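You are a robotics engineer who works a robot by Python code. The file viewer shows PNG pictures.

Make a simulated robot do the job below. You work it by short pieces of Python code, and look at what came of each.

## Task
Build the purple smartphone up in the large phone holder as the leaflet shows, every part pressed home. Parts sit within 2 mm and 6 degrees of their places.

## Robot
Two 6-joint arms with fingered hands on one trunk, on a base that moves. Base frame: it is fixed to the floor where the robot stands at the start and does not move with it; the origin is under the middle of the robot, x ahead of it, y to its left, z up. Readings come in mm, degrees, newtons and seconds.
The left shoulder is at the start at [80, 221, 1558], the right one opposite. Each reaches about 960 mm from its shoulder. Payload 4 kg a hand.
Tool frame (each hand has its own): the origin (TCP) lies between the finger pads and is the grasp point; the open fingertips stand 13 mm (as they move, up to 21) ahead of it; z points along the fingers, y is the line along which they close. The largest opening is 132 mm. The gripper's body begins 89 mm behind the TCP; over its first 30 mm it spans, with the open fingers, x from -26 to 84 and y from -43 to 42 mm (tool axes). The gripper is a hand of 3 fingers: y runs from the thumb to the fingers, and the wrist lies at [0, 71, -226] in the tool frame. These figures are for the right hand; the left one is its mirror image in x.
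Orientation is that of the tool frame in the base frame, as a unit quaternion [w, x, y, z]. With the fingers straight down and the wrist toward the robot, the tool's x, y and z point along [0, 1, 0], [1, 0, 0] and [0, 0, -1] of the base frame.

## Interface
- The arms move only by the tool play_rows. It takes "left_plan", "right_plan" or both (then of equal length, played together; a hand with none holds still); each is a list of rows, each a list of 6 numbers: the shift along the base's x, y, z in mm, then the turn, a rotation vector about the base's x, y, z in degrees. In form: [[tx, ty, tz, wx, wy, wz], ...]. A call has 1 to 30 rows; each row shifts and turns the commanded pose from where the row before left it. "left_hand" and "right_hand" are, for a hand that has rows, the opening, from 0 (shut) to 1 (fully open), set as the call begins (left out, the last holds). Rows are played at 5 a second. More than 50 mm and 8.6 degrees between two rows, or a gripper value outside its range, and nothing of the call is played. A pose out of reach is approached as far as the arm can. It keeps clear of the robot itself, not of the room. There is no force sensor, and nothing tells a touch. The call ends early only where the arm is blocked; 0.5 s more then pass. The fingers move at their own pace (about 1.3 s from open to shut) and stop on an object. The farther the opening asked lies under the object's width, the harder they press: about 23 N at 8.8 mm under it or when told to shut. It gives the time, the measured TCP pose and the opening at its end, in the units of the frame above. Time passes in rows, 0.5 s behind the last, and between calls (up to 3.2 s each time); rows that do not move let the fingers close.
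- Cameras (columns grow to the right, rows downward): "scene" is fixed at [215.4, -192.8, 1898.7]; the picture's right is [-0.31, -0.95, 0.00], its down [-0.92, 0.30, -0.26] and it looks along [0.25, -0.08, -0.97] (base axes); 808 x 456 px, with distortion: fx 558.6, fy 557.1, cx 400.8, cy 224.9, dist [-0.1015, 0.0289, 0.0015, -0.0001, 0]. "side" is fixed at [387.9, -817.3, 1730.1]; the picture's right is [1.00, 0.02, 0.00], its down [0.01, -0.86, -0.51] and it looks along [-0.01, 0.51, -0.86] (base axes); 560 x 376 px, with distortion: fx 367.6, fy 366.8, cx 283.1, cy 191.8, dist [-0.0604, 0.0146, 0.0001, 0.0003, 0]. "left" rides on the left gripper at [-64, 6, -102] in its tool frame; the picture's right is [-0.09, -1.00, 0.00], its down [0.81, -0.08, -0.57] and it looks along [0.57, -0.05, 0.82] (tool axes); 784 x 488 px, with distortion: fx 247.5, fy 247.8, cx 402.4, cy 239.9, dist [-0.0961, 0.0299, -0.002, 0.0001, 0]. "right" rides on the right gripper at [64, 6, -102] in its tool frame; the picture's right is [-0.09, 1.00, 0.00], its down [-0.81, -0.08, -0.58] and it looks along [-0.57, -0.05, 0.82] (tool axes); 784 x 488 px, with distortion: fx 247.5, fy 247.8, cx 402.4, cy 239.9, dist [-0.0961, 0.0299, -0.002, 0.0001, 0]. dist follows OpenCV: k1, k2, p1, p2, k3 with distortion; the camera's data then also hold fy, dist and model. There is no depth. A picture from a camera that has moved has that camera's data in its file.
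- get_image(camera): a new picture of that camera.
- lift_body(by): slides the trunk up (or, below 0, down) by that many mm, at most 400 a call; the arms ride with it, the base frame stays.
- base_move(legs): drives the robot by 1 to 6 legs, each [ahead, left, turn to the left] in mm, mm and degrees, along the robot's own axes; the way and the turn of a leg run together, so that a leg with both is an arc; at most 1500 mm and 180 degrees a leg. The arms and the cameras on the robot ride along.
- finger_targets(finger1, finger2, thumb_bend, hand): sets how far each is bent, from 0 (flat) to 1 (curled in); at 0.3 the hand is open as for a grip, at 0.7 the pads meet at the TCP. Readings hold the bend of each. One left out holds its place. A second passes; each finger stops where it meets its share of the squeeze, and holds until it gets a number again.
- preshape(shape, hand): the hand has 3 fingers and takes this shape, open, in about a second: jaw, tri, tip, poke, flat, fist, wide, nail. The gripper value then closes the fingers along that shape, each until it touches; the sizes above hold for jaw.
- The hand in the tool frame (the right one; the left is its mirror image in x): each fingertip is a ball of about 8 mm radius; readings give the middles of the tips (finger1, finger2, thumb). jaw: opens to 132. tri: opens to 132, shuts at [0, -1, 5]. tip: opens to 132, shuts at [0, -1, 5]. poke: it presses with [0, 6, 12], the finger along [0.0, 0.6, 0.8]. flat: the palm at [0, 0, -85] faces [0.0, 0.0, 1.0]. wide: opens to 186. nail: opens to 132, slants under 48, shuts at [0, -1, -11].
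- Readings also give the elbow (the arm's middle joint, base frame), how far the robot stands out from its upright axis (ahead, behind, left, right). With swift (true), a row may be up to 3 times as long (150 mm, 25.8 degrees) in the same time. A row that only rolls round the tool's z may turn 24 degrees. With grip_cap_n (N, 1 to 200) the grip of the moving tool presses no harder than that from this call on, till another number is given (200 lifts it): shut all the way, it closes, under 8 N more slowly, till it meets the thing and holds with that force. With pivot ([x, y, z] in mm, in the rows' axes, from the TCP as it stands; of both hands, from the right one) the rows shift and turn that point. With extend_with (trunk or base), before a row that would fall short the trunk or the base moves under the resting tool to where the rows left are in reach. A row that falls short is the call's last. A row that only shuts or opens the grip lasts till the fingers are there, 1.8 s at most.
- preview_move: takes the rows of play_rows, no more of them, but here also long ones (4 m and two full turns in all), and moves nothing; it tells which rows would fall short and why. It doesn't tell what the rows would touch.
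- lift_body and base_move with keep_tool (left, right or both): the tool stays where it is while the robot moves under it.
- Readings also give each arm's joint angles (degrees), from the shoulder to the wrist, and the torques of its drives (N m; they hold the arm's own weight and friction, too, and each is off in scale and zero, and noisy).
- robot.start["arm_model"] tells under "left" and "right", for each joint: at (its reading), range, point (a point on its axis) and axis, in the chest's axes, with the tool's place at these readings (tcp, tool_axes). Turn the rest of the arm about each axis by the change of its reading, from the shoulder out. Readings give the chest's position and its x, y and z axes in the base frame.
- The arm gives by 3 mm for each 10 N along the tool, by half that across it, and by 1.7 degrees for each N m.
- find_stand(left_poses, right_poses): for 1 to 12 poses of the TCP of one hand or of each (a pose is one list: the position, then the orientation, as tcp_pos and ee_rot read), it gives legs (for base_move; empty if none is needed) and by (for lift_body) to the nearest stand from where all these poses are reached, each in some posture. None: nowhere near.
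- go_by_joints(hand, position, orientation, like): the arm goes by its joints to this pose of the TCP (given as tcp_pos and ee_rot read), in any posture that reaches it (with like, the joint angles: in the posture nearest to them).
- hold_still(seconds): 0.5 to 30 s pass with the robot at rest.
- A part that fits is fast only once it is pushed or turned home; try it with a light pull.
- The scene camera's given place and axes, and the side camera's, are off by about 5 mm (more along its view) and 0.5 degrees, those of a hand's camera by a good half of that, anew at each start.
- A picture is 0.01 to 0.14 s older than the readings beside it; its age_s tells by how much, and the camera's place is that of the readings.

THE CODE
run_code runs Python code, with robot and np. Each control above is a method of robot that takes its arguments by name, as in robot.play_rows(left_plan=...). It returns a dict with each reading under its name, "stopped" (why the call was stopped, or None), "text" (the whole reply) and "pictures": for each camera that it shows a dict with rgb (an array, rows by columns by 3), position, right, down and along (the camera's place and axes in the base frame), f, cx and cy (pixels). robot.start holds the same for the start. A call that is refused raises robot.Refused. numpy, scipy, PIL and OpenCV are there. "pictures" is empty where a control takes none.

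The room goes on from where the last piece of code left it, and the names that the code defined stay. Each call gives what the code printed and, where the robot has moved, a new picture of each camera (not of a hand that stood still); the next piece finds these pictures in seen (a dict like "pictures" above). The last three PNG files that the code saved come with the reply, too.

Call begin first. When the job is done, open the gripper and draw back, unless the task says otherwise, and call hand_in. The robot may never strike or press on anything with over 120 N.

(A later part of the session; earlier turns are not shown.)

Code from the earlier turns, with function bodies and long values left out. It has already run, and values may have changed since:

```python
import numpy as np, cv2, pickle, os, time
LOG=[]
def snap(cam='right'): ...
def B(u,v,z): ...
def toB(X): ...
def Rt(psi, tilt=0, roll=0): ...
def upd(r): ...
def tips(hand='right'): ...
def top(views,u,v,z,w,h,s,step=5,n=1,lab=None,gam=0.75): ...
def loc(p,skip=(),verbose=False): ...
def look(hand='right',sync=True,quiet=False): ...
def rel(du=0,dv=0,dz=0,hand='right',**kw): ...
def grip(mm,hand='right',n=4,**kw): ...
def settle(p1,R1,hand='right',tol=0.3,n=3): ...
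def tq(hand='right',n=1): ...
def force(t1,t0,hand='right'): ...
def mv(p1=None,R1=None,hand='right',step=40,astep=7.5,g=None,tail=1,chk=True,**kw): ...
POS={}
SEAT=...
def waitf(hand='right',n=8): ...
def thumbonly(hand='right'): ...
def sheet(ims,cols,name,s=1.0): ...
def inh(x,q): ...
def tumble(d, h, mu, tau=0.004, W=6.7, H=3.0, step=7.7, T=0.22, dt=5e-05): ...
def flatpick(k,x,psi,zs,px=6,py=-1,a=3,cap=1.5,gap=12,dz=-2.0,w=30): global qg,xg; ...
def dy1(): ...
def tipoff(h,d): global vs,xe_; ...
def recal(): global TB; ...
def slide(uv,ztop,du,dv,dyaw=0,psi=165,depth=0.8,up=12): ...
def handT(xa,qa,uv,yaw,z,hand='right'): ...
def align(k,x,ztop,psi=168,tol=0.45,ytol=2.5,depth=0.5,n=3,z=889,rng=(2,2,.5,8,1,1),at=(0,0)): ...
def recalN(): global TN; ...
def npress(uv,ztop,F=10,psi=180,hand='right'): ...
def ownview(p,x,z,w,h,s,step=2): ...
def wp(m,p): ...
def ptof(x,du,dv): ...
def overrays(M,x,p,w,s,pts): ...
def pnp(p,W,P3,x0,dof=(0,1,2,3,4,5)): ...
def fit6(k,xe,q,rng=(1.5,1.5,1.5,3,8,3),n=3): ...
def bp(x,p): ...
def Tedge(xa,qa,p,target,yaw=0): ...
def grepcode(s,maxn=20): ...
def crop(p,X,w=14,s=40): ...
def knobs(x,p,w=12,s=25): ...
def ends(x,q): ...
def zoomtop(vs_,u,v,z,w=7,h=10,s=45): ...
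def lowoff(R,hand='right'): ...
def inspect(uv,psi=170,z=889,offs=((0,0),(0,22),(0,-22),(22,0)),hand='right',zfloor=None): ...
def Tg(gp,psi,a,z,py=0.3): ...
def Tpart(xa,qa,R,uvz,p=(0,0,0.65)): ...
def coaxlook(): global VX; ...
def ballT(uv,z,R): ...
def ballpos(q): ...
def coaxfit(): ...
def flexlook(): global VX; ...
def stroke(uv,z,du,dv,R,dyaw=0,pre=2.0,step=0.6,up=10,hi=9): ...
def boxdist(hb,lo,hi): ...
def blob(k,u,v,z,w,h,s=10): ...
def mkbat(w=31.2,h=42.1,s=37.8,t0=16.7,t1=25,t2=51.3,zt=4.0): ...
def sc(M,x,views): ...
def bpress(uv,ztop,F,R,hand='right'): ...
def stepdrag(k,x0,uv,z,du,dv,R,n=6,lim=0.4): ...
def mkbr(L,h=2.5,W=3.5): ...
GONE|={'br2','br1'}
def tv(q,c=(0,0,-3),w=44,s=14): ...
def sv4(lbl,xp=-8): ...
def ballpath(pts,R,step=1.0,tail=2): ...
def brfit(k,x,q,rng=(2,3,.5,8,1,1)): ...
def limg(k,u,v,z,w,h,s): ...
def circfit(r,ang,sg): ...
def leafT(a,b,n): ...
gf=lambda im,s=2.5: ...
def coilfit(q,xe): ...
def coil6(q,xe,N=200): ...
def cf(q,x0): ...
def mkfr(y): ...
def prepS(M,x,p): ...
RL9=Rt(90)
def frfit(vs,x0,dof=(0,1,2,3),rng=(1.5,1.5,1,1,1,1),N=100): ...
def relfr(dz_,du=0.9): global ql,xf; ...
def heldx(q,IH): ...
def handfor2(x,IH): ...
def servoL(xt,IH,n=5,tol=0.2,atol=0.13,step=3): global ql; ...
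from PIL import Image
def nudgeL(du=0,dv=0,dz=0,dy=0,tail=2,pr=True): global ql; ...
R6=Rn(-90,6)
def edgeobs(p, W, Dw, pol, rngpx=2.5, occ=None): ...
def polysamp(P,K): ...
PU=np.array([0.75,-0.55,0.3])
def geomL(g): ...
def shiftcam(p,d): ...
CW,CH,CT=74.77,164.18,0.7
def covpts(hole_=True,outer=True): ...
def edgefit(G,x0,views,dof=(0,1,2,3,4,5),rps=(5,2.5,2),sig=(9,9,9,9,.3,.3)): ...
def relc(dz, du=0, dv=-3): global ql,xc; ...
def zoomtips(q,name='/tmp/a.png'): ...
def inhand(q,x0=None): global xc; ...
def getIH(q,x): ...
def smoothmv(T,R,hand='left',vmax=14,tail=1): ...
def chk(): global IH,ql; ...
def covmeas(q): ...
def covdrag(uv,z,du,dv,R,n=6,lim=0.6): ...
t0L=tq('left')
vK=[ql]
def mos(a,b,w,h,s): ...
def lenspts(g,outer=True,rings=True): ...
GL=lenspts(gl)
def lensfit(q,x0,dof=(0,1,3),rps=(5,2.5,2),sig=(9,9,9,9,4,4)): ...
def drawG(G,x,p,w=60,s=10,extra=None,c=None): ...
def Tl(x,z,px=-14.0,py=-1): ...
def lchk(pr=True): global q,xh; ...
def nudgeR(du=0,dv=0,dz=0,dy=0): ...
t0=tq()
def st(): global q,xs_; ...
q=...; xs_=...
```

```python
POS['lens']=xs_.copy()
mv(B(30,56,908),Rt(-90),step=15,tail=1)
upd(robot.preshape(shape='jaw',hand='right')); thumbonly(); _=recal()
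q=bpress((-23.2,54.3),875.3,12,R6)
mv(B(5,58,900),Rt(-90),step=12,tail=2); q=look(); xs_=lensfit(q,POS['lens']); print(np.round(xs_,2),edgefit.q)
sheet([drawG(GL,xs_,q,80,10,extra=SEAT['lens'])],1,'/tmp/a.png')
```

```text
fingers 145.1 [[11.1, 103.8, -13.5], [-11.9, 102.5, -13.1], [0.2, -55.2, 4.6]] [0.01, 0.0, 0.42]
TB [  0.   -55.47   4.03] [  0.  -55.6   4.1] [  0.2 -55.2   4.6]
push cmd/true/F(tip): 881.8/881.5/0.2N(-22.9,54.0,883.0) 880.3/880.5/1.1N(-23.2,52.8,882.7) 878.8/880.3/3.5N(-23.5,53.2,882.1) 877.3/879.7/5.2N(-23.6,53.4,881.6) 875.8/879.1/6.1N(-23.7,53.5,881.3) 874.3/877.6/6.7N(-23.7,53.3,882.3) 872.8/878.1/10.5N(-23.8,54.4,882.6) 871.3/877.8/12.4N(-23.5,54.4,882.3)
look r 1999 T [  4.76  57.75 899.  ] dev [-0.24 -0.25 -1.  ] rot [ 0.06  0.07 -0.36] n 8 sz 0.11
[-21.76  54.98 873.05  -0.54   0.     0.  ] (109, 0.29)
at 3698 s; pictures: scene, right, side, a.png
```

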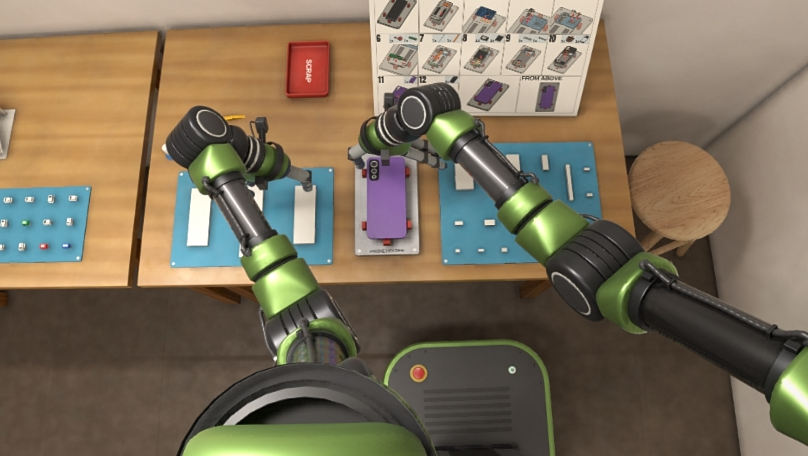

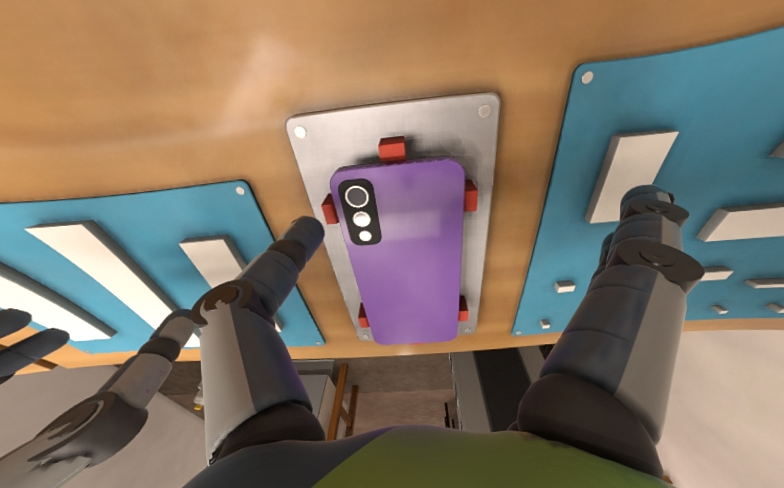

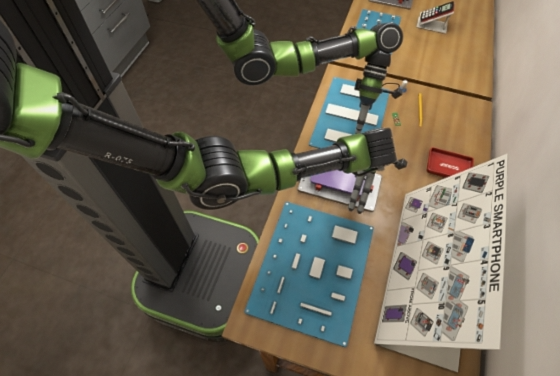

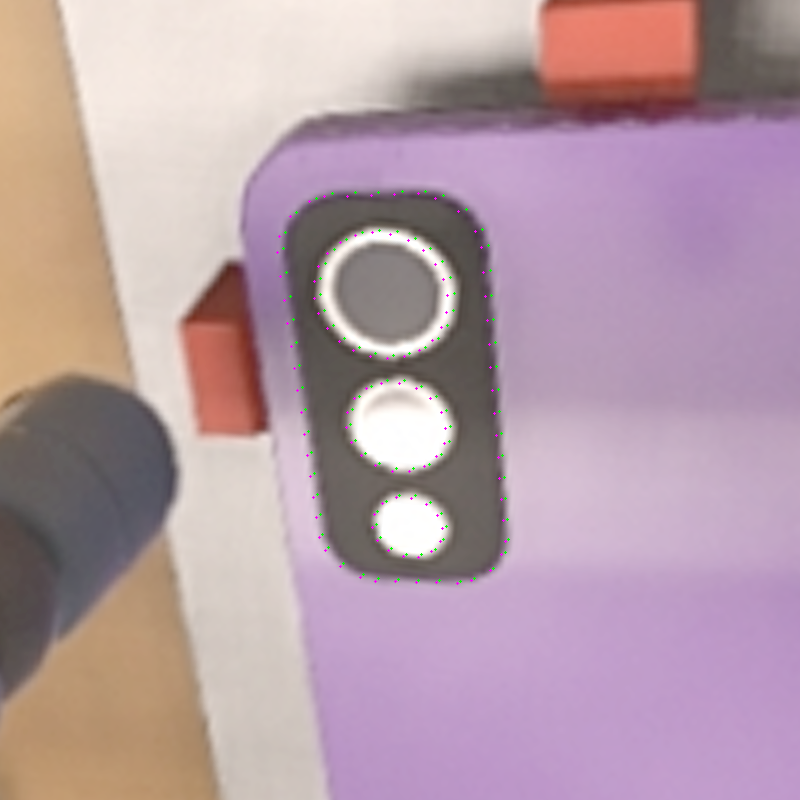

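```python
POS['lens']=xs_.copy()
for uv,F in [((-22.2,54.7),20),((-22.2,66),14),((-22.2,42),14)]:
    q=bpress(uv,875.0,F,R6)
mv(B(5,58,900),Rt(-90),step=12,tail=2); q=look(); xs_=lensfit(q,POS['lens']); print(np.round(xs_,2),edgefit.q); POS['lens']=xs_.copy()
def lensdrag(uv,z,du,dv,R,n=6,lim=0.5):
    mv(ballT(uv,z+9,R),R,step=25,tail=1); look(quiet=True); mv(ballT(uv,z+4,R),R,step=4,tail=2); look(quiet=True); mv(ballT(uv,z+4,R),R,tail=1); look(quiet=True); t0=tq()
    mv(ballT(uv,z,R),R,step=0.7,tail=2); q=look(sync=False,quiet=True); xs=lensfit(q,POS['lens'],rps=(3,2)); print(ballpos(q),np.round(xs[:4],2),np.round(force(tq(),t0),1))
    for i in range(n):
        rel(du,dv,0,step=0.5,tail=1,chk=False); q=look(sync=False,quiet=True); x_=lensfit(q,xs,rps=(3,2)); print(ballpos(q),np.round(x_[:4],2),edgefit.q,np.round(force(tq(),t0),1))
        if np.abs(x_[:2]-xs[:2]).max()>lim or abs(x_[3]-xs[3])>1.5: print('MOVES'); break
    rel(dz=10,step=3,tail=0,chk=False)
lensdrag((-20,45),873.0,-0.8,0,R6,n=7)
```

```text
push cmd/true/F(tip): 881.3/882.1/-0.0N(-20.0,54.7,884.1) 879.8/881.0/1.4N(-20.2,54.8,883.2) 878.3/880.3/3.1N(-19.5,54.7,882.8) 876.8/880.1/4.9N(-19.8,54.8,882.7) 875.3/879.6/7.6N(-20.6,55.2,881.5) 873.8/879.2/10.7N(-19.4,55.5,882.9) 872.3/878.8/11.0N(-20.3,55.2,883.1) 870.8/878.6/12.7N(-20.0,55.3,882.8) 869.3/878.2/15.5N(-20.1,55.3,882.7) 867.8/877.7/17.7N(-20.1,54.9,883.0) 866.3/877.4/19.1N(-20.1,54.9,882.9) 864.8/876.9/21.2N(-20.3,55.1,882.7)
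push cmd/true/F(tip): 880.6/881.8/1.4N(-18.4,65.2,882.9) 879.1/881.5/3.3N(-17.9,65.3,882.8) 877.6/880.7/4.9N(-18.0,65.3,882.5) 876.1/880.4/7.1N(-18.5,65.3,882.4) 874.6/880.1/9.2N(-18.7,65.5,882.4) 873.1/879.6/11.4N(-19.1,65.7,882.0) 871.6/879.3/12.9N(-19.6,66.2,883.5) 870.1/878.7/14.5N(-19.8,66.2,883.2)
push cmd/true/F(tip): 881.2/881.4/0.6N(-18.7,41.5,883.1) 879.7/880.9/3.6N(-18.8,41.5,882.8) 878.2/880.8/4.4N(-18.8,41.6,882.9) 876.7/880.4/7.2N(-19.0,41.6,882.6) 875.2/879.9/9.4N(-19.3,41.8,882.5) 873.7/879.2/11.5N(-17.8,40.8,882.1) 872.2/878.8/13.9N(-18.3,42.4,882.0) 870.7/878.6/15.2N(-18.5,42.4,881.9)
look r 2037 T [  5.84  57.7  900.25] dev [ 0.84 -0.3   0.25] rot [ 0.18 -0.09 -0.24] n 9 sz 0.12
[-22.55  55.33 873.05  -0.67   0.     0.  ] (109, 0.33)
[-19.83  45.24 874.42] [-22.58  55.28 873.05  -0.37] [-0.6  0.9  1.7]
[-19.84  45.21 874.39] [-22.6   55.28 873.05  -0.35] (65, 0.46) [-0.9  1.2  1.7]
[-20.36  45.18 874.51] [-22.69  55.19 873.05  -0.28] (65, 0.47) [-0.1  0.8  2. ]
[-21.8   45.01 874.05] [-23.9   55.11 873.05  -0.91] (65, 0.44) [0.  0.  2.5]
MOVES
at 3741 s; pictures: scene, right, side
```

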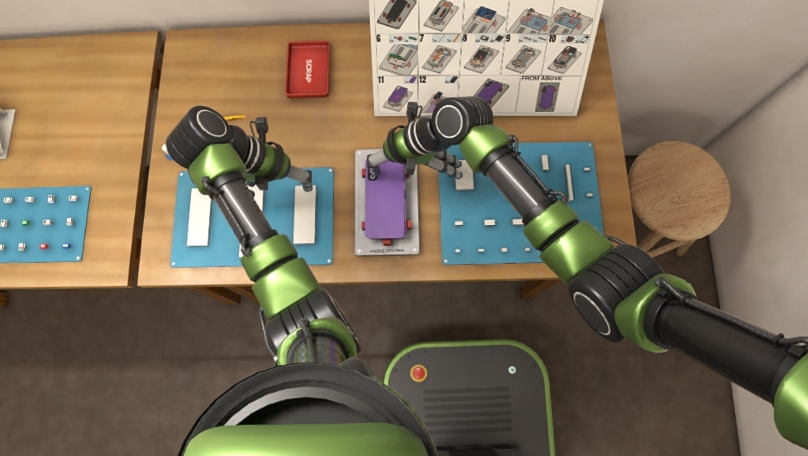

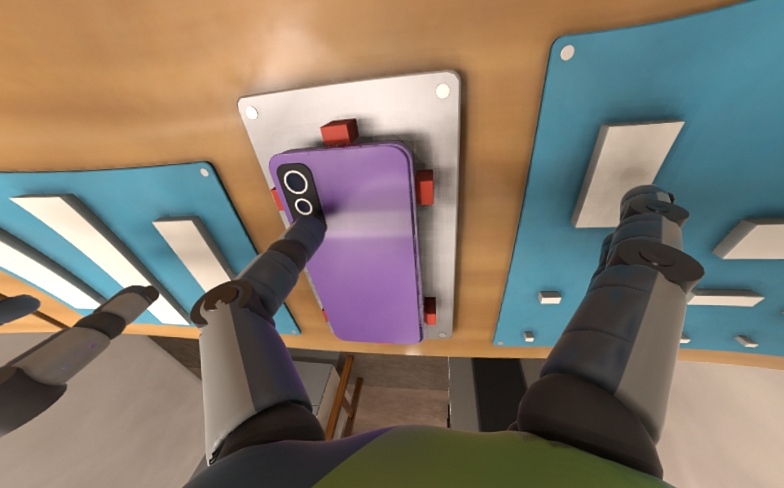

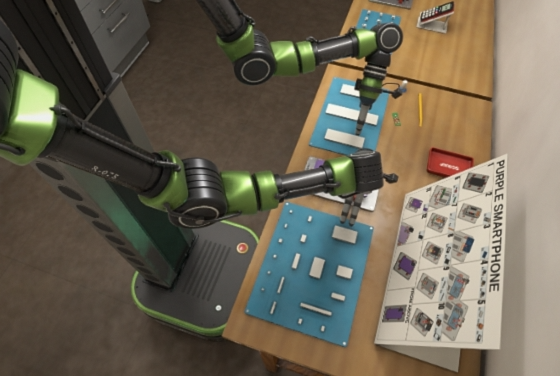

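```python
rel(0,0,8,step=8); mv(B(5,20,905),Rt(-90),step=15,tail=2); q1=look(); 
mv(B(5,58,900),Rt(-90),step=15,tail=2); q2=look()
print(np.round(lensfit([q1,q2],[-23.9,55,873.05,-1,0,0]),2),edgefit.q)
print(np.round(edgefit(covpts(False),POS['cover'],[q1],dof=(0,1,2,3)),2),edgefit.q)
sheet([top(q1,0,0,873.1,110,200,7,step=10),top(vK[0],0,0,873.1,110,200,7,step=10)],2,'/tmp/a.png')
Image.fromarray(q1['rgb'][30:330,270:520]).resize((1000,1200),Image.LANCZOS).save('/tmp/b.png')
```

```text
look r 2045 T [  6.14  20.14 904.22] dev [ 1.14  0.14 -0.78] rot [-0.22  0.23  0.24] n 11 sz 0.12
look r 2046 T [  4.41  57.92 901.06] dev [-0.59 -0.08  1.06] rot [ 0.09 -0.3  -0.22] n 8 sz 0.12
[-24.45  54.83 873.05  -0.97   0.     0.  ] (215, 0.35)
[  0.67  -0.17 872.56   0.18   0.     0.  ] (51, 0.49)
at 3743 s; pictures: scene, right, side, a.png, b.png
```

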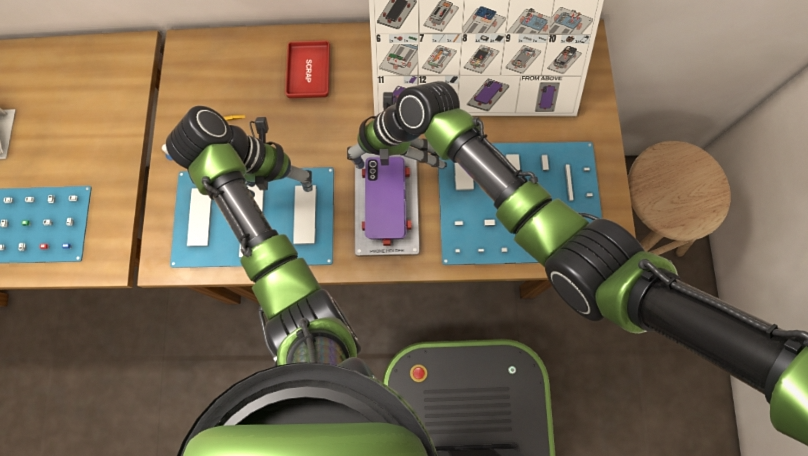

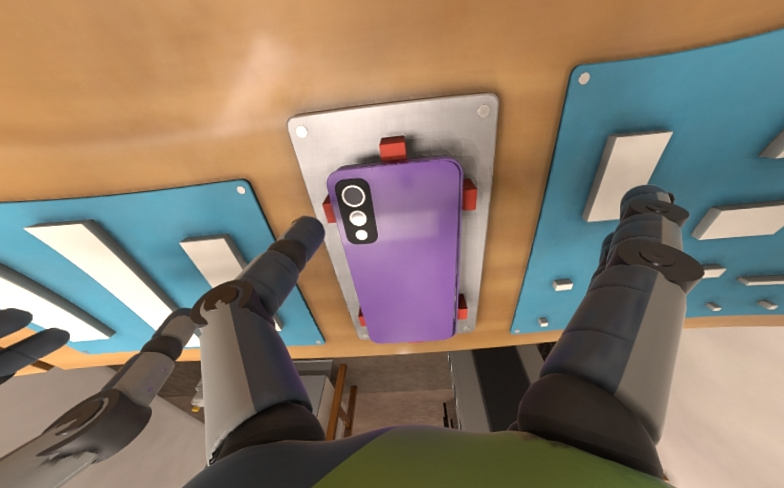

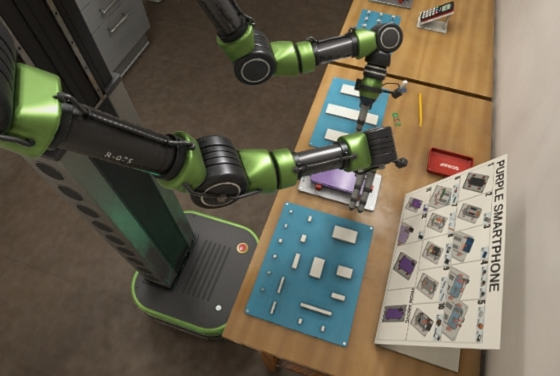

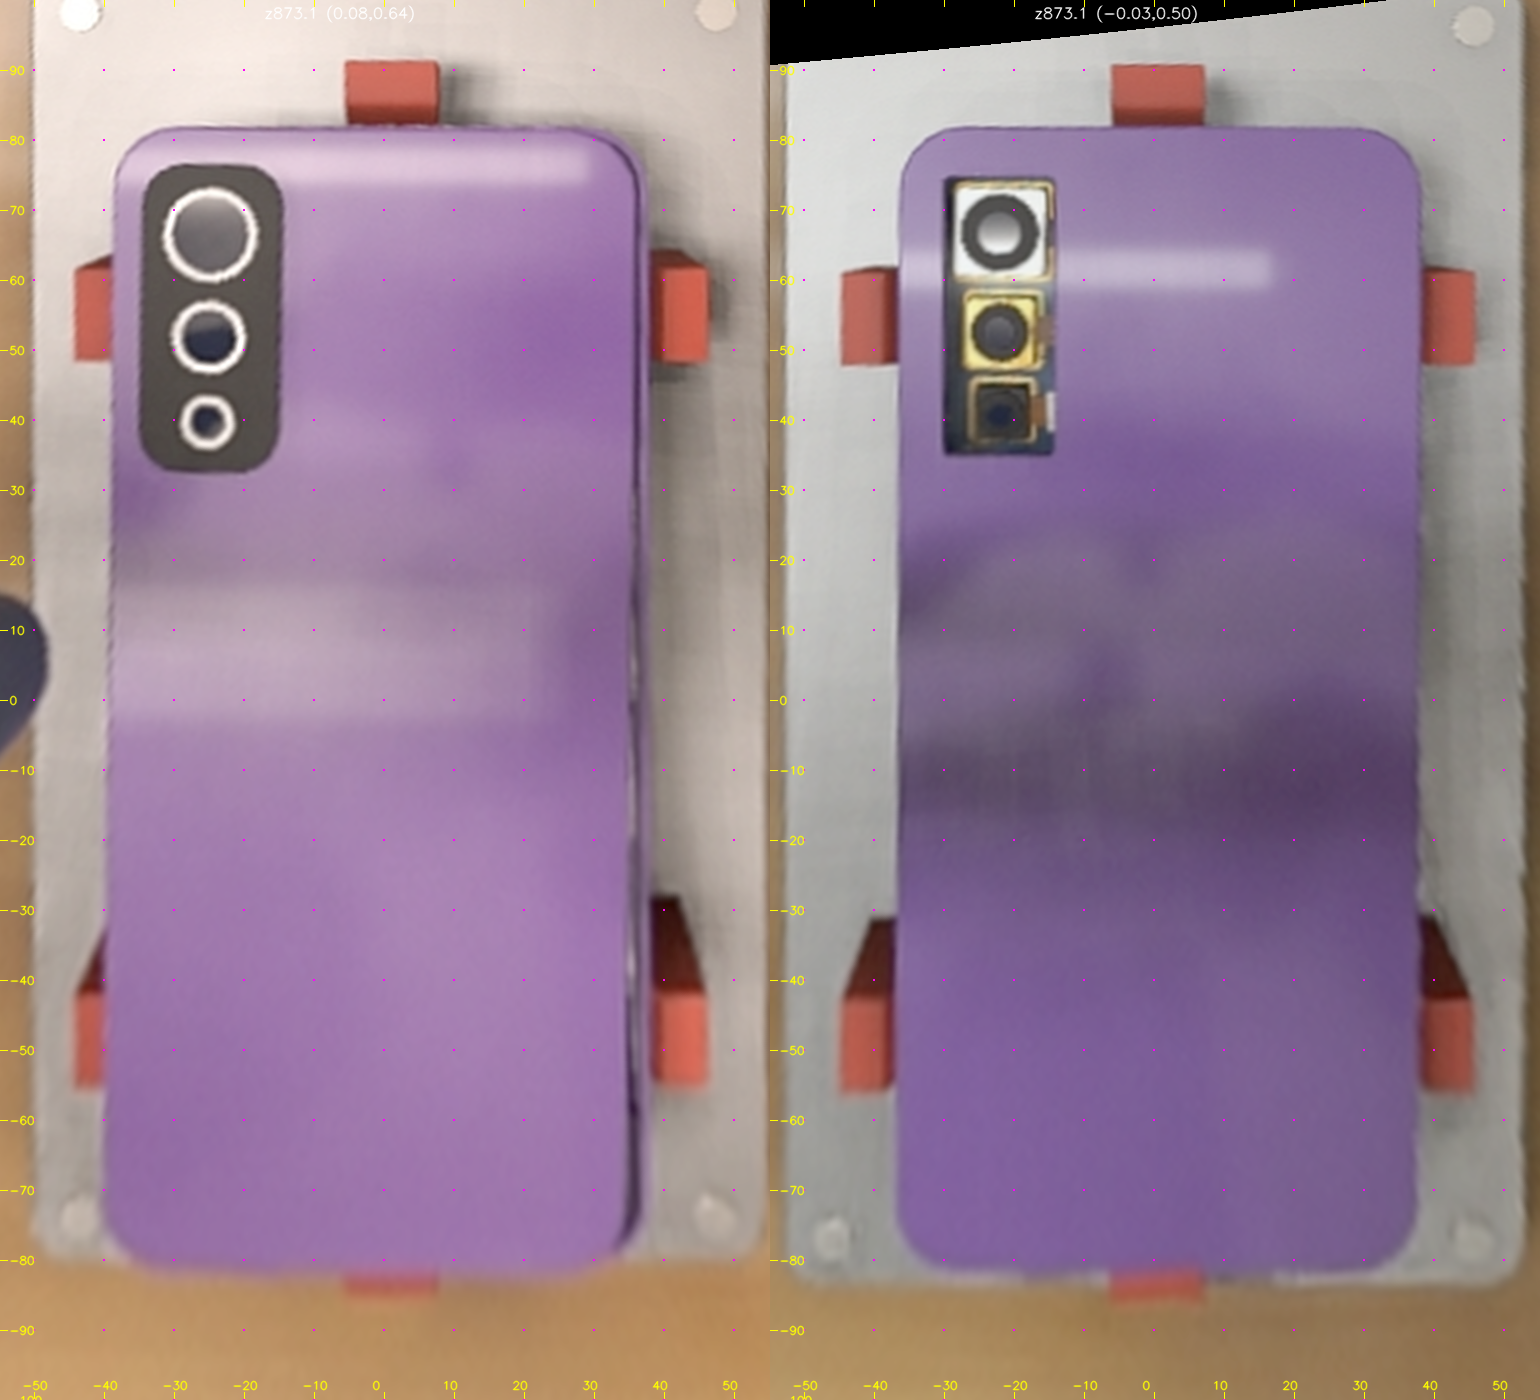

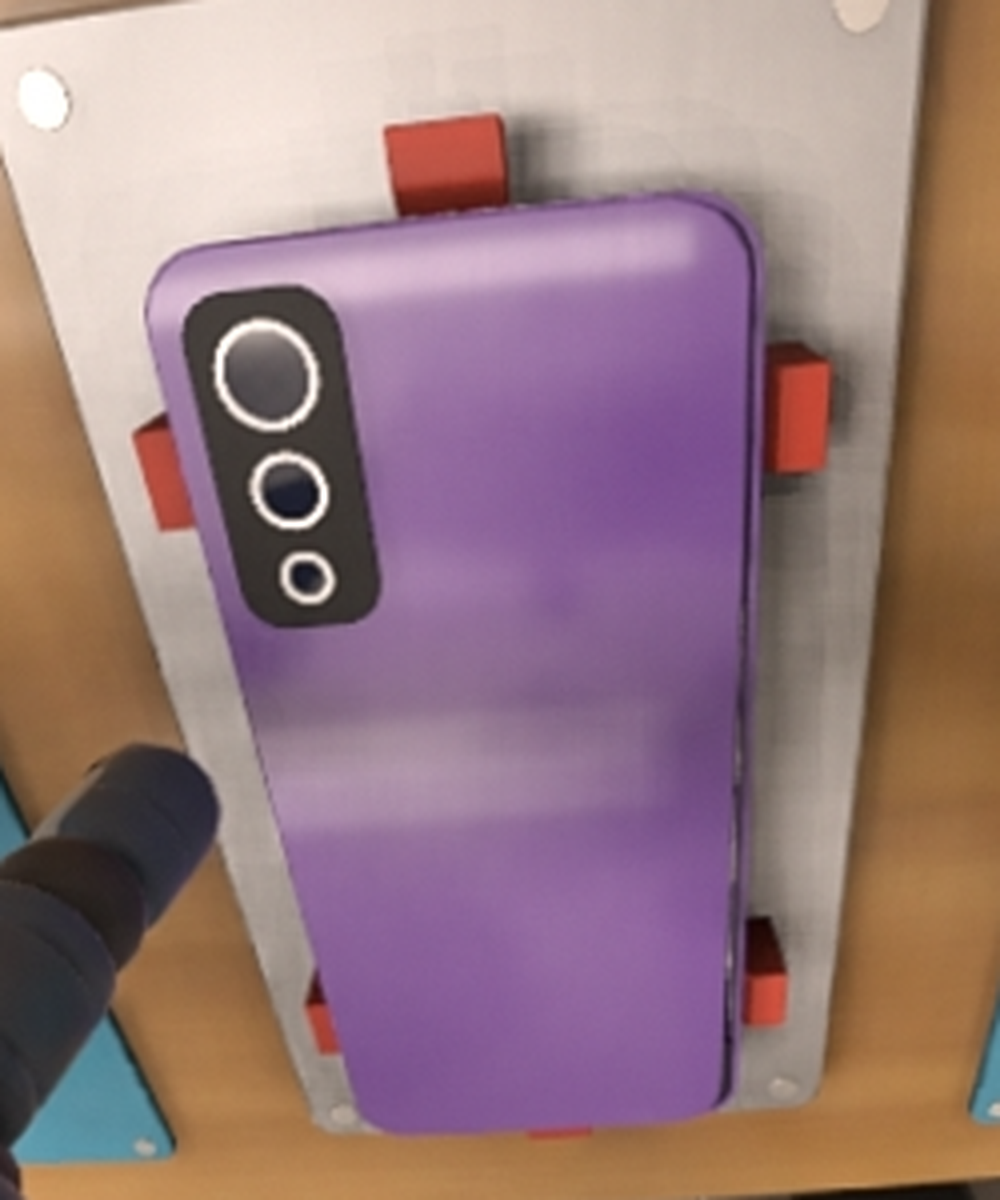

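```python
import os,glob
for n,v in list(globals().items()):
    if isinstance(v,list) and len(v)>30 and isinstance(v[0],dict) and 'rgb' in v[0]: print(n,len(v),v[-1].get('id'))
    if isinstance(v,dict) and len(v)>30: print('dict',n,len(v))
print(len(LOG),type(LOG[-1]), LOG[-1].keys() if isinstance(LOG[-1],dict) else str(LOG[-1])[:300])
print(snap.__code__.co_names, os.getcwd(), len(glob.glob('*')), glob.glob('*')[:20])
```

```text
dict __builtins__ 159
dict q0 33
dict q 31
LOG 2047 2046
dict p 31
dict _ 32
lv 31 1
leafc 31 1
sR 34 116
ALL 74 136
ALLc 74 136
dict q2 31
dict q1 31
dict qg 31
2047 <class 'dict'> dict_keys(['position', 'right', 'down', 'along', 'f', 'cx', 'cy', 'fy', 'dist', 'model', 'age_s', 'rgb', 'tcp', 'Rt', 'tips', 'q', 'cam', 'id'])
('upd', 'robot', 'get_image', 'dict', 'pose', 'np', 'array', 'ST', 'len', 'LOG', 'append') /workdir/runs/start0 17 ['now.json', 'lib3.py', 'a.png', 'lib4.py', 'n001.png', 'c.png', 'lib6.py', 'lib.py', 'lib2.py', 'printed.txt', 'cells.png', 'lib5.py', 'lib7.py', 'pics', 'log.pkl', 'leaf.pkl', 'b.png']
at 3743 s; pictures: none, as the robot has not moved
```

```python
ids=[1953,1976,1986,1999,2037,2046]
vv={i:loc(LOG[i],GONE) for i in ids}
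sheet([top(vv[i],0,0,873.1,96,180,5,step=10,lab=str(i)) for i in ids[1:]],5,'/tmp/a.png')
def leftedge(p):
    P=np.array([(-CW/2,t,CT) for t in np.linspace(-68,68,40)]); Dd=np.array([(0,-1.,0)]*40)
    x=edgefit([(P,Dd,PU)],[0.5,-0.2,872.35,0,0,0],[p],dof=(0,3),rps=(5,2.5,2)); return np.round(x[[0,3]],2),edgefit.q
for i in ids: print(i,leftedge(vv[i]))
for i in range(1987,2045):
    p=loc(LOG[i],GONE); xl=lensfit(p,[-22.2,55,873.05,-0.4,0,0],rps=(4,2.5,2)); n=edgefit.q
    print(i,np.round(toB(p['T']),1),p['n'],np.round(xl[[0,1,3]],2),n,leftedge(p))
```

```text
1953 (array([ 0.62, -0.2 ]), (32, 0.4))
1976 (array([ 0.32, -0.37]), (25, 0.35))
1986 (array([ 0.37, -0.3 ]), (30, 0.35))
1999 (array([ 0.83, -0.2 ]), (34, 0.33))
2037 (array([-0.09, -0.3 ]), (32, 0.34))
2046 (array([-2.21, -0.62]), (31, 0.35))
1987 [ 30.   56.7 906.9] 7 [-21.94  54.61  -0.24] (94, 0.41) (array([ 0.28, -0.12]), (27, 0.31))
1988 [ 33.1  53.7 892.3] 6 [-21.77  54.7   -0.36] (78, 0.48) (array([ 0.25, -0.17]), (26, 0.29))
1989 [ 31.4  55.1 884.3] 6 [-21.75  54.68  -0.11] (66, 0.43) (array([ 0.27, -0.21]), (27, 0.32))
1990 [ 32.7  54.1 884.3] 5 [-21.83  54.72  -0.04] (65, 0.44) (array([ 0.11, -0.27]), (26, 0.27))
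1991 [ 32.5  54.3 881.5] 5 [-21.69  54.68   0.03] (63, 0.42) (array([ 0.28, -0.23]), (27, 0.28))
1992 [ 32.2  53.4 880.5] 6 [-21.43  54.16  -0.31] (64, 0.41) (array([ 0.31, -0.17]), (27, 0.35))
1993 [ 32.   54.1 880.3] 5 [-21.93  54.87  -0.35] (63, 0.41) (array([ 0.26, -0.28]), (27, 0.28))
1994 [ 31.8  54.2 879.7] 5 [-22.12  55.08  -0.36] (63, 0.41) (array([ 0.25, -0.23]), (28, 0.34))
1995 [ 31.8  54.3 879.1] 5 [-22.07  55.15  -0.49] (63, 0.43) (array([ 0.2 , -0.39]), (27, 0.34))
1996 [ 31.4  54.3 877.6] 7 [-21.99  55.16  -0.44] (63, 0.4) (array([ 0.34, -0.35]), (27, 0.29))
1997 [ 31.   54.2 878.1] 6 [-21.99  55.26  -0.53] (64, 0.4) (array([ 0.37, -0.29]), (27, 0.31))
1998 [ 31.3  54.3 877.8] 7 [-21.94  55.22  -0.5 ] (63, 0.38) (array([ 0.38, -0.33]), (27, 0.31))
1999 [  4.8  57.8 899. ] 8 [-21.76  54.98  -0.54] (109, 0.29) (array([ 0.83, -0.2 ]), (34, 0.33))
2000 [ 33.5  54.7 891.4] 6 [-21.59  55.05  -0.5 ] (68, 0.42) (array([ 0.79, -0.22]), (26, 0.35))
2001 [ 33.8  54.9 883.8] 6 [-21.62  55.05  -0.37] (55, 0.43) (array([ 0.75, -0.2 ]), (27, 0.36))
2002 [ 32.6  55.  883.8] 6 [-21.66  55.11  -0.39] (58, 0.44) (array([ 0.58, -0.29]), (27, 0.3))
2003 [ 32.4  55.1 882.1] 5 [-21.61  55.11  -0.31] (58, 0.44) (array([ 0.65, -0.25]), (27, 0.33))
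2004 [ 32.2  55.2 881. ] 6 [-21.6   55.19  -0.43] (58, 0.44) (array([ 0.68, -0.33]), (26, 0.31))
2005 [ 32.8  55.  880.3] 6 [-21.54  55.15  -0.45] (52, 0.4) (array([ 0.73, -0.29]), (27, 0.3))
2006 [ 32.5  55.2 880.1] 5 [-21.59  55.22  -0.43] (54, 0.39) (array([ 0.67, -0.33]), (27, 0.39))
2007 [ 32.7  55.2 879.6] 5 [-22.03  55.19  -0.53] (55, 0.43) (array([ 0.07, -0.5 ]), (28, 0.37))
2008 [ 32.3  55.3 879.2] 6 [-21.96  55.23  -0.59] (51, 0.41) (array([ 0.26, -0.4 ]), (27, 0.36))
2009 [ 32.4  55.5 878.8] 6 [-21.98  55.32  -0.45] (56, 0.44) (array([ 0.25, -0.37]), (26, 0.32))
2010 [ 32.2  55.4 878.6] 7 [-22.12  55.29  -0.5 ] (54, 0.43) (array([ 0.19, -0.38]), (26, 0.33))
2011 [ 32.   55.4 878.2] 6 [-22.07  55.31  -0.49] (55, 0.45) (array([ 0.17, -0.42]), (26, 0.31))
2012 [ 32.4  55.5 877.7] 6 [-22.11  55.35  -0.39] (53, 0.38) (array([ 0.11, -0.38]), (27, 0.29))
2013 [ 32.4  55.6 877.4] 6 [-22.1   55.3   -0.39] (54, 0.37) (array([ 0.15, -0.34]), (27, 0.32))
2014 [ 32.2  55.8 876.9] 5 [-22.39  55.51  -0.54] (52, 0.38) (array([-0.17, -0.37]), (27, 0.4))
2015 [ 34.1  65.3 891.4] 6 [-21.58  54.63  -0.67] (59, 0.36) (array([ 0.57, -0.35]), (29, 0.31))
2016 [ 32.6  66.5 883.8] 4 [-21.59  54.69  -0.87] (51, 0.42) (array([ 0.53, -0.39]), (29, 0.36))
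2017 [ 33.5  65.6 883.1] 5 [-21.65  54.71  -0.76] (45, 0.4) (array([ 0.53, -0.39]), (29, 0.35))
2018 [ 33.4  65.6 881.8] 4 [-21.68  54.74  -0.87] (44, 0.45) (array([ 0.42, -0.47]), (29, 0.34))
2019 [ 33.8  65.7 881.5] 5 [-21.68  54.7   -0.88] (44, 0.57) (array([ 0.34, -0.6 ]), (28, 0.35))
2020 [ 33.7  65.6 880.7] 5 [-21.55  54.8   -0.91] (44, 0.54) (array([ 0.48, -0.55]), (29, 0.31))
2021 [ 33.2  65.8 880.4] 4 [-21.66  54.87  -0.83] (44, 0.51) (array([ 0.47, -0.47]), (29, 0.28))
2022 [ 33.   66.  880.1] 4 [-21.64  54.9   -0.92] (46, 0.59) (array([ 0.34, -0.58]), (29, 0.32))
2023 [ 32.6  66.3 879.6] 6 [-21.98  55.21  -0.9 ] (46, 0.5) (array([ 0.2 , -0.45]), (29, 0.27))
2024 [ 33.   66.4 879.3] 4 [-21.97  55.21  -1.03] (53, 0.55) (array([ 0.06, -0.55]), (28, 0.32))
2025 [ 32.7  66.4 878.7] 4 [-22.04  55.34  -0.98] (53, 0.51) (array([ 0.08, -0.59]), (28, 0.33))
2026 [ 33.5  42.8 891.3] 6 [-22.11  54.87  -0.67] (83, 0.45) (array([ 0.24, -0.31]), (27, 0.41))
2027 [ 33.2  42.1 884.4] 7 [-22.02  54.83  -0.53] (72, 0.49) (array([ 0.27, -0.37]), (25, 0.42))
2028 [ 33.3  41.8 883.7] 6 [-22.07  54.85  -0.62] (71, 0.5) (array([ 0.14, -0.41]), (25, 0.32))
2029 [ 33.2  41.2 881.4] 6 [-22.07  54.87  -0.57] (71, 0.48) (array([ 0.24, -0.33]), (24, 0.29))
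2030 [ 33.1  41.2 880.9] 5 [-22.04  54.86  -0.53] (70, 0.47) (array([ 0.3 , -0.31]), (26, 0.39))
2031 [ 33.   41.4 880.8] 7 [-22.14  54.9   -0.58] (69, 0.49) (array([ 0.11, -0.4 ]), (24, 0.28))
2032 [ 32.8  41.4 880.4] 6 [-22.24  54.92  -0.54] (69, 0.45) (array([ 0.04, -0.41]), (25, 0.36))
2033 [ 32.5  41.5 879.9] 6 [-22.28  55.01  -0.59] (69, 0.45) (array([-0.04, -0.44]), (24, 0.37))
2034 [ 32.4  41.6 879.2] 4 [-22.16  55.05  -0.57] (72, 0.43) (array([ 0.14, -0.33]), (25, 0.38))
2035 [ 32.9  42.  878.8] 5 [-22.71  55.43  -0.41] (68, 0.42) (array([-0.39, -0.34]), (24, 0.39))
2036 [ 32.7  42.  878.6] 6 [-22.64  55.48  -0.32] (68, 0.41) (array([-0.4 , -0.42]), (25, 0.4))
2037 [  5.8  57.7 900.3] 9 [-22.55  55.33  -0.67] (109, 0.33) (array([-0.09, -0.3 ]), (32, 0.34))
2038 [ 34.5  44.4 889.2] 7 [-22.63  55.32  -0.51] (77, 0.48) (array([-0.28, -0.3 ]), (23, 0.26))
2039 [ 35.8  45.3 884. ] 7 [-22.56  55.41  -0.64] (67, 0.44) (array([-0.28, -0.35]), (23, 0.28))
2040 [ 35.8  45.2 883.3] 5 [-22.59  55.37  -0.68] (67, 0.47) (array([-0.28, -0.33]), (25, 0.39))
2041 [ 35.8  45.5 881.2] 8 [-22.58  55.28  -0.37] (65, 0.46) (array([-0.3 , -0.28]), (24, 0.42))
2042 [ 35.7  45.4 881.2] 8 [-22.6   55.28  -0.35] (65, 0.46) (array([-0.34, -0.29]), (24, 0.44))
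2043 [ 35.2  45.4 881.2] 8 [-22.69  55.19  -0.28] (65, 0.47) (array([-0.41, -0.29]), (24, 0.45))
2044 [ 33.8  45.3 880.9] 7 [-23.9   55.11  -0.91] (65, 0.44) (array([-2.08, -0.86]), (23, 0.45))
at 3743 s; pictures: a.png
```

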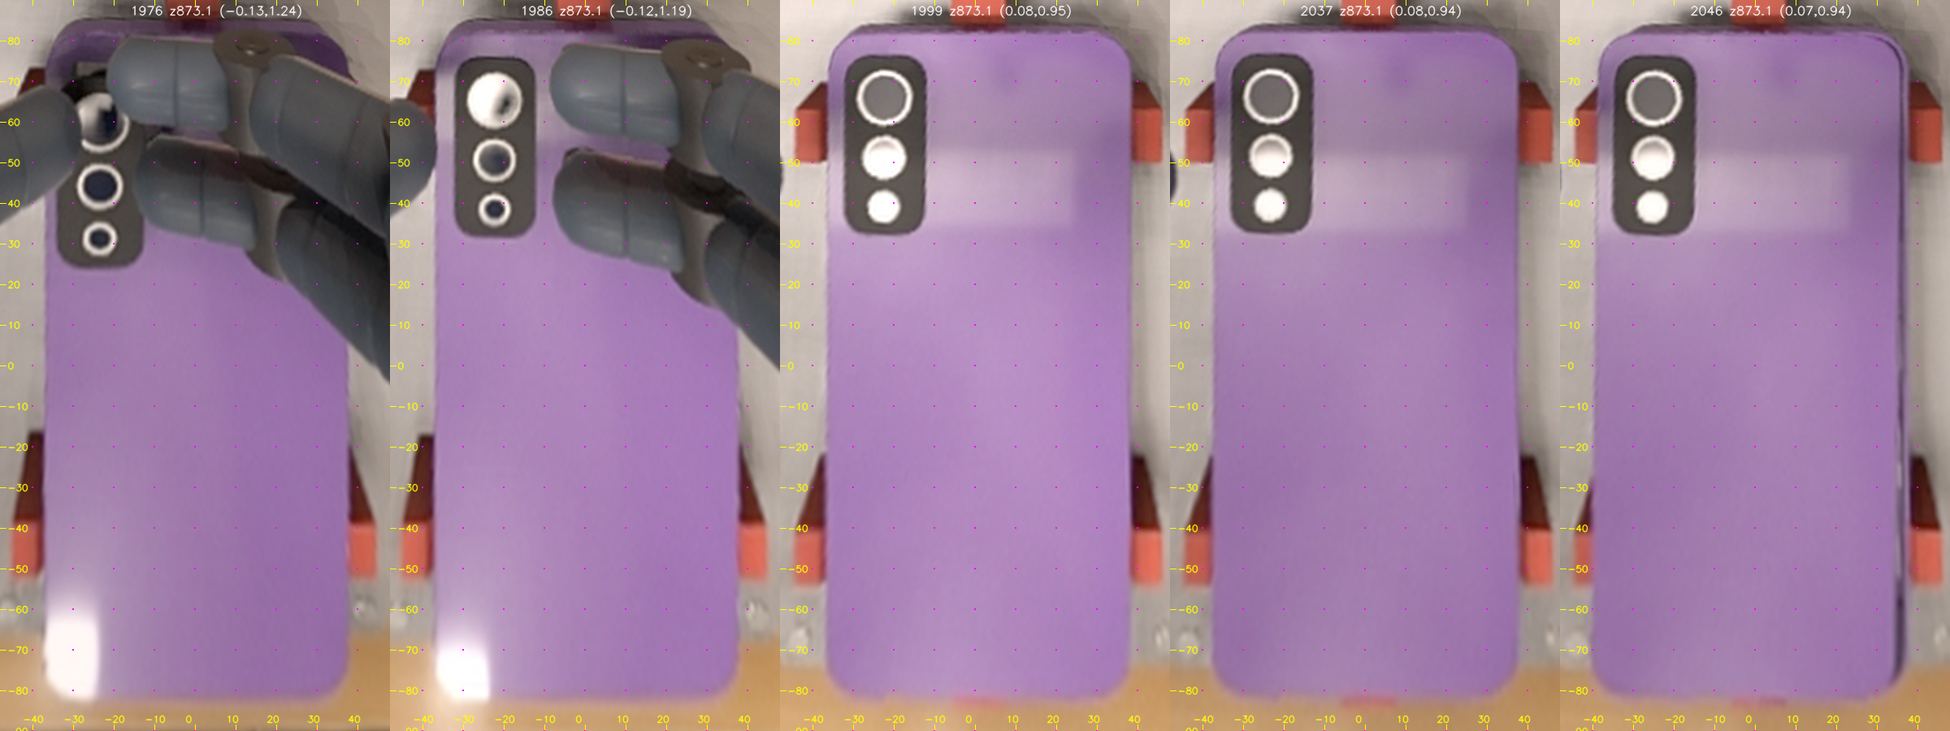

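```python
for i in range(1877,1954):
    p=loc(LOG[i],GONE)
    if abs(toB(p['T'])[0])>100: continue
    xh_=edgefit(covpts(True,False),[0.5,-0.2,872.35,0,0,0],[p],dof=(0,1),rps=(3,2)); n=edgefit.q
    print(i,p['cam'][0],np.round(toB(p['T']),1),p['n'],np.round(xh_[:2],2),n,leftedge(p))
```

```text
1879 r [ 54.3  -0.1 888.1] 3 [ 0.46 -0.74] (30, 0.71) (array([ 0.68, -0.11]), (21, 0.1))
1880 r [ 57.   -0.2 882.4] 5 [ 0.55 -0.45] (29, 0.76) (array([ 0.67, -0.18]), (21, 0.2))
1881 r [ 55.9  -0.6 881.4] 4 [ 0.5  -0.69] (29, 0.7) (array([ 0.75, -0.07]), (21, 0.13))
1882 r [ 55.6  -0.4 880.4] 3 [ 0.47 -0.58] (29, 0.73) (array([ 0.59, -0.18]), (21, 0.14))
1883 r [ 55.4  -0.4 879.9] 3 [-0.   -0.41] (31, 0.79) (array([ 0.17, -0.12]), (20, 0.16))
1884 r [ 55.5  -0.2 879.5] 3 [ 0.   -0.39] (31, 0.77) (array([ 0.2, -0.1]), (20, 0.12))
1885 r [ 55.8  -0.1 879.3] 3 [-0.01 -0.45] (31, 0.74) (array([ 0.2, -0.1]), (21, 0.11))
1886 r [ 56.   -0.  878.7] 4 [ 0.07 -0.43] (31, 0.74) (array([ 0.25, -0.1 ]), (20, 0.13))
1887 r [ 56.2   0.1 878.1] 4 [ 0.05 -0.38] (31, 0.77) (array([ 0.24, -0.1 ]), (20, 0.08))
1888 r [ 19.9  16.1 906. ] 11 [ 0.27 -0.38] (31, 0.74) (array([ 0.38, -0.05]), (27, 0.35))
1889 r [ 59.1  54.  888.4] 5 [-0.06 -0.76] (20, 0.45) (array([-0.  , -0.17]), (14, 0.51))
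1890 r [ 59.   54.7 882. ] 7 [-0.13 -0.78] (19, 0.46) (array([-0.  , -0.06]), (12, 0.44))
1891 r [ 59.   55.2 881.9] 6 [-0.13 -0.78] (19, 0.44) (array([ 0.03, -0.05]), (12, 0.47))
1892 r [ 58.9  55.2 880.1] 5 [-0.07 -0.69] (19, 0.44) (array([-0.05, -0.16]), (11, 0.3))
1893 r [ 59.   55.2 879.8] 6 [-0.14 -0.72] (19, 0.44) (array([ 0. , -0.1]), (11, 0.25))
1894 r [ 59.2  55.3 879.4] 7 [-0.04 -0.7 ] (19, 0.47) (array([ 0.03, -0.16]), (11, 0.27))
1895 r [ 59.5  55.7 879.3] 5 [-0.16 -0.66] (19, 0.47) (array([-0.17, -0.24]), (12, 0.49))
1896 r [ 59.6  55.5 878.8] 6 [-0.02 -0.6 ] (19, 0.43) (array([-0.05, -0.23]), (13, 0.5))
1897 r [ 59.1  55.7 878.4] 8 [ 0.01 -0.62] (19, 0.5) (array([ 0.04, -0.22]), (13, 0.5))
1898 r [ 59.5  55.8 878. ] 7 [-0.08 -0.61] (19, 0.48) (array([ 0.01, -0.21]), (12, 0.42))
1899 r [ 59.4  55.8 877.6] 7 [-0.01 -0.65] (19, 0.49) (array([ 0.05, -0.19]), (12, 0.44))
1900 r [ 59.4  55.8 877.2] 7 [ 0.08 -0.58] (19, 0.47) (array([-0.01, -0.31]), (12, 0.45))
1901 r [ 59.3  55.9 876.9] 7 [-0.06 -0.6 ] (19, 0.47) (array([-0.01, -0.2 ]), (12, 0.46))
1902 r [ 59.6  56.1 876.5] 6 [-0.   -0.65] (19, 0.43) (array([-0.05, -0.25]), (12, 0.52))
1903 r [ 59.9  56.1 875.9] 6 [-0.05 -0.63] (19, 0.46) (array([-0.1, -0.3]), (12, 0.49))
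1904 r [ 55.2 -61.8 888.3] 4 [ 0.5 -0.2] (2, 0.0) (array([ 0.22, -0.1 ]), (29, 0.26))
1905 r [ 56.7 -62.3 882.3] 4 [ 0.5 -0.2] (2, 0.0) (array([ 0.25, -0.15]), (29, 0.25))
1906 r [ 55.6 -61.5 881.6] 4 [ 0.5 -0.2] (2, 0.0) (array([ 0.4 , -0.21]), (29, 0.24))
1907 r [ 55.6 -61.6 879.9] 4 [ 0.5 -0.2] (2, 0.0) (array([ 0.39, -0.16]), (29, 0.23))
1908 r [ 55.7 -61.5 879.8] 4 [ 0.5 -0.2] (2, 0.0) (array([ 0.15, -0.07]), (29, 0.19))
1909 r [ 55.7 -61.7 879.1] 4 [ 0.5 -0.2] (2, 0.0) (array([ 0.28, -0.01]), (29, 0.21))
1910 r [ 55.9 -61.4 878.9] 4 [ 0.5 -0.2] (2, 0.0) (array([ 0.39, -0.01]), (29, 0.2))
1911 r [ 56.  -61.3 878.2] 4 [ 0.5 -0.2] (2, 0.0) (array([0.11, 0.03]), (29, 0.17))
1912 r [ 55.7 -61.4 878. ] 3 [ 0.5 -0.2] (2, 0.0) (array([0.14, 0.1 ]), (29, 0.18))
1913 r [ 55.8 -61.3 877.6] 4 [ 0.5 -0.2] (2, 0.0) (array([0. , 0.1]), (29, 0.22))
1914 r [ 55.3 -61.4 877.3] 3 [ 0.5 -0.2] (2, 0.0) (array([0.31, 0.03]), (29, 0.22))
1915 r [ 55.9 -61.1 876.8] 4 [ 0.5 -0.2] (2, 0.0) (array([0.15, 0.09]), (29, 0.22))
1916 r [ 56.  -61.3 876.3] 4 [ 0.5 -0.2] (2, 0.0) (array([0.12, 0.14]), (29, 0.25))
1917 r [ 56.  -61.4 875.9] 4 [ 0.5 -0.2] (2, 0.0) (array([0.23, 0.07]), (29, 0.25))
1918 r [ 55.8  -0.7 889.8] 3 [ 0.07 -0.38] (31, 0.86) (array([ 0.29, -0.1 ]), (22, 0.11))
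1919 r [ 55.7   0.3 882.1] 4 [ 0.01 -0.35] (31, 0.82) (array([ 0.18, -0.14]), (21, 0.12))
1920 r [ 55.7   0.3 881.5] 4 [ 0.01 -0.38] (31, 0.81) (array([ 0.19, -0.11]), (21, 0.13))
1921 r [ 55.6   0.2 880.3] 4 [ 0.03 -0.31] (31, 0.83) (array([ 0.21, -0.12]), (21, 0.17))
1922 r [ 55.4   0.2 879.8] 4 [ 0.07 -0.24] (31, 0.87) (array([ 0.25, -0.16]), (20, 0.12))
1923 r [ 55.5   0.4 879.3] 4 [ 0.08 -0.21] (31, 0.87) (array([ 0.18, -0.22]), (20, 0.15))
1924 r [ 55.8   0.4 879.1] 4 [-0.05 -0.14] (30, 0.77) (array([-0.02, -0.28]), (21, 0.13))
1925 r [ 56.    0.5 878.3] 5 [ 0.   -0.14] (30, 0.76) (array([ 0.12, -0.18]), (21, 0.1))
1926 r [ 55.9   0.4 878.1] 5 [-0.05 -0.15] (31, 0.77) (array([ 0.09, -0.2 ]), (21, 0.09))
1927 r [ 56.1   0.7 877.3] 4 [-0.01 -0.05] (30, 0.79) (array([ 0.14, -0.15]), (21, 0.12))
1928 r [ 55.6   0.7 877.2] 5 [-0.1  -0.06] (32, 0.82) (array([ 0.02, -0.25]), (21, 0.13))
1929 r [ 56.3   0.7 876.5] 4 [-0.09 -0.05] (31, 0.75) (array([-0.02, -0.27]), (21, 0.11))
1930 r [ 56.5   0.6 876.3] 4 [ 0.17 -0.28] (31, 0.81) (array([ 0.26, -0.26]), (21, 0.09))
1931 r [ 56.9   0.6 875.9] 3 [ 0.18 -0.33] (31, 0.79) (array([ 0.31, -0.2 ]), (21, 0.07))
1932 r [ 19.6  15.1 905.3] 10 [ 0.55 -0.36] (32, 0.76) (array([ 0.46, -0.17]), (28, 0.31))
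1933 r [ 51.3  11.4 886.6] 4 [ 0.09 -0.47] (31, 0.69) (array([ 0.17, -0.33]), (20, 0.1))
1934 r [ 50.   12.3 881.6] 4 [ 0.14 -0.48] (31, 0.72) (array([ 0.33, -0.22]), (19, 0.1))
1935 r [ 51.4  12.4 882.1] 4 [ 0.06 -0.44] (32, 0.73) (array([ 0.19, -0.29]), (18, 0.11))
1936 r [ 50.8  11.6 879.8] 4 [ 0.11 -0.47] (31, 0.7) (array([ 0.2 , -0.28]), (18, 0.11))
1937 r [ 51.2  11.7 879.7] 3 [ 0.13 -0.48] (31, 0.71) (array([ 0.25, -0.3 ]), (18, 0.15))
1938 r [ 51.5  12.3 879.8] 4 [ 0.16 -0.5 ] (31, 0.68) (array([ 0.25, -0.3 ]), (17, 0.15))
1939 r [ 51.3  13.5 879.5] 4 [ 0.12 -0.43] (32, 0.74) (array([ 0.21, -0.35]), (17, 0.14))
1940 r [ 51.3  14.6 879.4] 4 [ 0.14 -0.38] (32, 0.75) (array([ 0.25, -0.38]), (17, 0.15))
1941 r [ 51.3  14.7 879.5] 5 [ 0.1  -0.37] (32, 0.73) (array([ 0.22, -0.32]), (17, 0.17))
1942 r [ 51.2  15.7 879.5] 4 [ 0.1  -0.43] (31, 0.72) (array([ 0.26, -0.3 ]), (18, 0.14))
1943 r [ 51.1  16.9 879.6] 6 [ 0.1  -0.43] (32, 0.76) (array([ 0.24, -0.34]), (18, 0.12))
1945 l [  1.   -1.6 906.8] 8 [ 0.77 -0.37] (29, 0.85) (array([ 0.56, -0.21]), (30, 0.33))
1946 l [  0.1  -2.7 887.5] 7 [ 0.69 -0.27] (30, 0.62) (array([ 0.48, -0.19]), (25, 0.36))
1947 l [ -0.1  -2.5 879.8] 7 [ 0.71 -0.22] (31, 0.65) (array([ 0.52, -0.18]), (23, 0.33))
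1948 l [  0.3  -2.6 879.4] 7 [ 0.73 -0.23] (30, 0.63) (array([ 0.51, -0.19]), (26, 0.31))
1949 l [ -0.1  -2.7 879. ] 6 [ 0.65 -0.2 ] (30, 0.58) (array([ 0.47, -0.13]), (20, 0.22))
1950 l [ -0.1  -2.6 879. ] 6 [ 0.66 -0.19] (30, 0.59) (array([ 0.47, -0.14]), (22, 0.27))
1951 l [  0.1  -2.8 879.9] 7 [ 0.78 -0.25] (30, 0.58) (array([ 0.55, -0.16]), (21, 0.35))
1952 l [  0.3  -2.8 881.1] 7 [ 0.74 -0.25] (30, 0.62) (array([ 0.53, -0.18]), (22, 0.35))
1953 l [  0.9   5.  913.1] 12 [ 0.73 -0.45] (29, 0.74) (array([ 0.62, -0.2 ]), (32, 0.4))
at 3743 s; pictures: none, as the robot has not moved
```

```python
rel(0,0,8,step=8); mv(B(165,-10,905),Rt(-90),step=30,tail=2); qr=look(quiet=True)
T=B(-0.5,-2.4,873.8)
mv(T+[0,0,32],RL9,'left',step=30,tail=2); ql=look('left'); grip(88,'left',n=4)
mv(T+[0,0,8],RL9,'left',step=8,tail=2); ql=look('left',quiet=True)
T=B(0.3,-2.4,873.8); q=settle(T,RL9,'left',tol=0.45)
xl=np.array([-24.45,54.83,873.05,-0.97,0,0])
def both():
    global ql,qr,xl
    ql=look('left',sync=False,quiet=True); qr=look(quiet=True); xl=lensfit([ql,qr],xl,dof=(0,1,2,3),rps=(6,3,2)); print('T',np.round(toB(ql['T']),2),ql['n'],'gap',ql['gap'],'lens',np.round(xl[:4],2),edgefit.q,'F',np.round(force(tq('left'),t0L,'left'),1))
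t0L=tq('left'); both()
grip(0,'left',n=10,grip_cap_n=2.5); waitf('left'); t0L=tq('left'); both(); z0=xl[2]
for i in range(4):
    rel(0,0,1.0,'left',step=0.5,tail=2); both()
    if xl[2]>z0+0.7: print('RISES'); break
```

```text
look l 2048 T [ -0.65  -1.97 906.52] dev [-0.15  0.43  0.72] rot [-0.27  0.24 -0.09] n 8 sz 0.11
settle l 2051 T [  0.17  -2.11 873.39] err [-0.13  0.29 -0.41] rot [ 0.05  0.08 -0.1 ] n 7 it 1
T [  0.17  -2.11 873.38] 7 gap 88.4 lens [-24.48  54.84 872.43  -0.92] (163, 0.82) F [0. 0. 0.]
jaw 72.4 [[-11.4, 42.9, 5.4], [12.2, 43.3, 5.7], [0.3, -46.2, 4.0]] [0.48, 0.48, 0.48]
T [  0.2   -2.07 873.4 ] 7 gap 72.4 lens [-22.71  54.81 872.38  -0.58] (166, 0.81) F [0. 0. 0.]
T [  0.47  -2.19 874.07] 7 gap 72.6 lens [-22.55  54.75 872.46  -0.52] (167, 0.81) F [-0.9  0.4 -1.3]
T [  0.48  -2.2  874.6 ] 7 gap 72.6 lens [-22.46  54.68 872.44  -0.45] (166, 0.81) F [-0.7  0.7 -3.1]
T [  0.38  -2.62 875.12] 7 gap 72.7 lens [-22.57  54.3  872.8   -0.45] (166, 0.81) F [ 0.3  0.9 -3.2]
T [  0.74  -2.67 876.5 ] 7 gap 72.7 lens [-22.42  54.27 873.36  -0.54] (163, 0.79) F [-1.2  0.7 -3.4]
RISES
at 3760 s; pictures: scene, right, left, side
```

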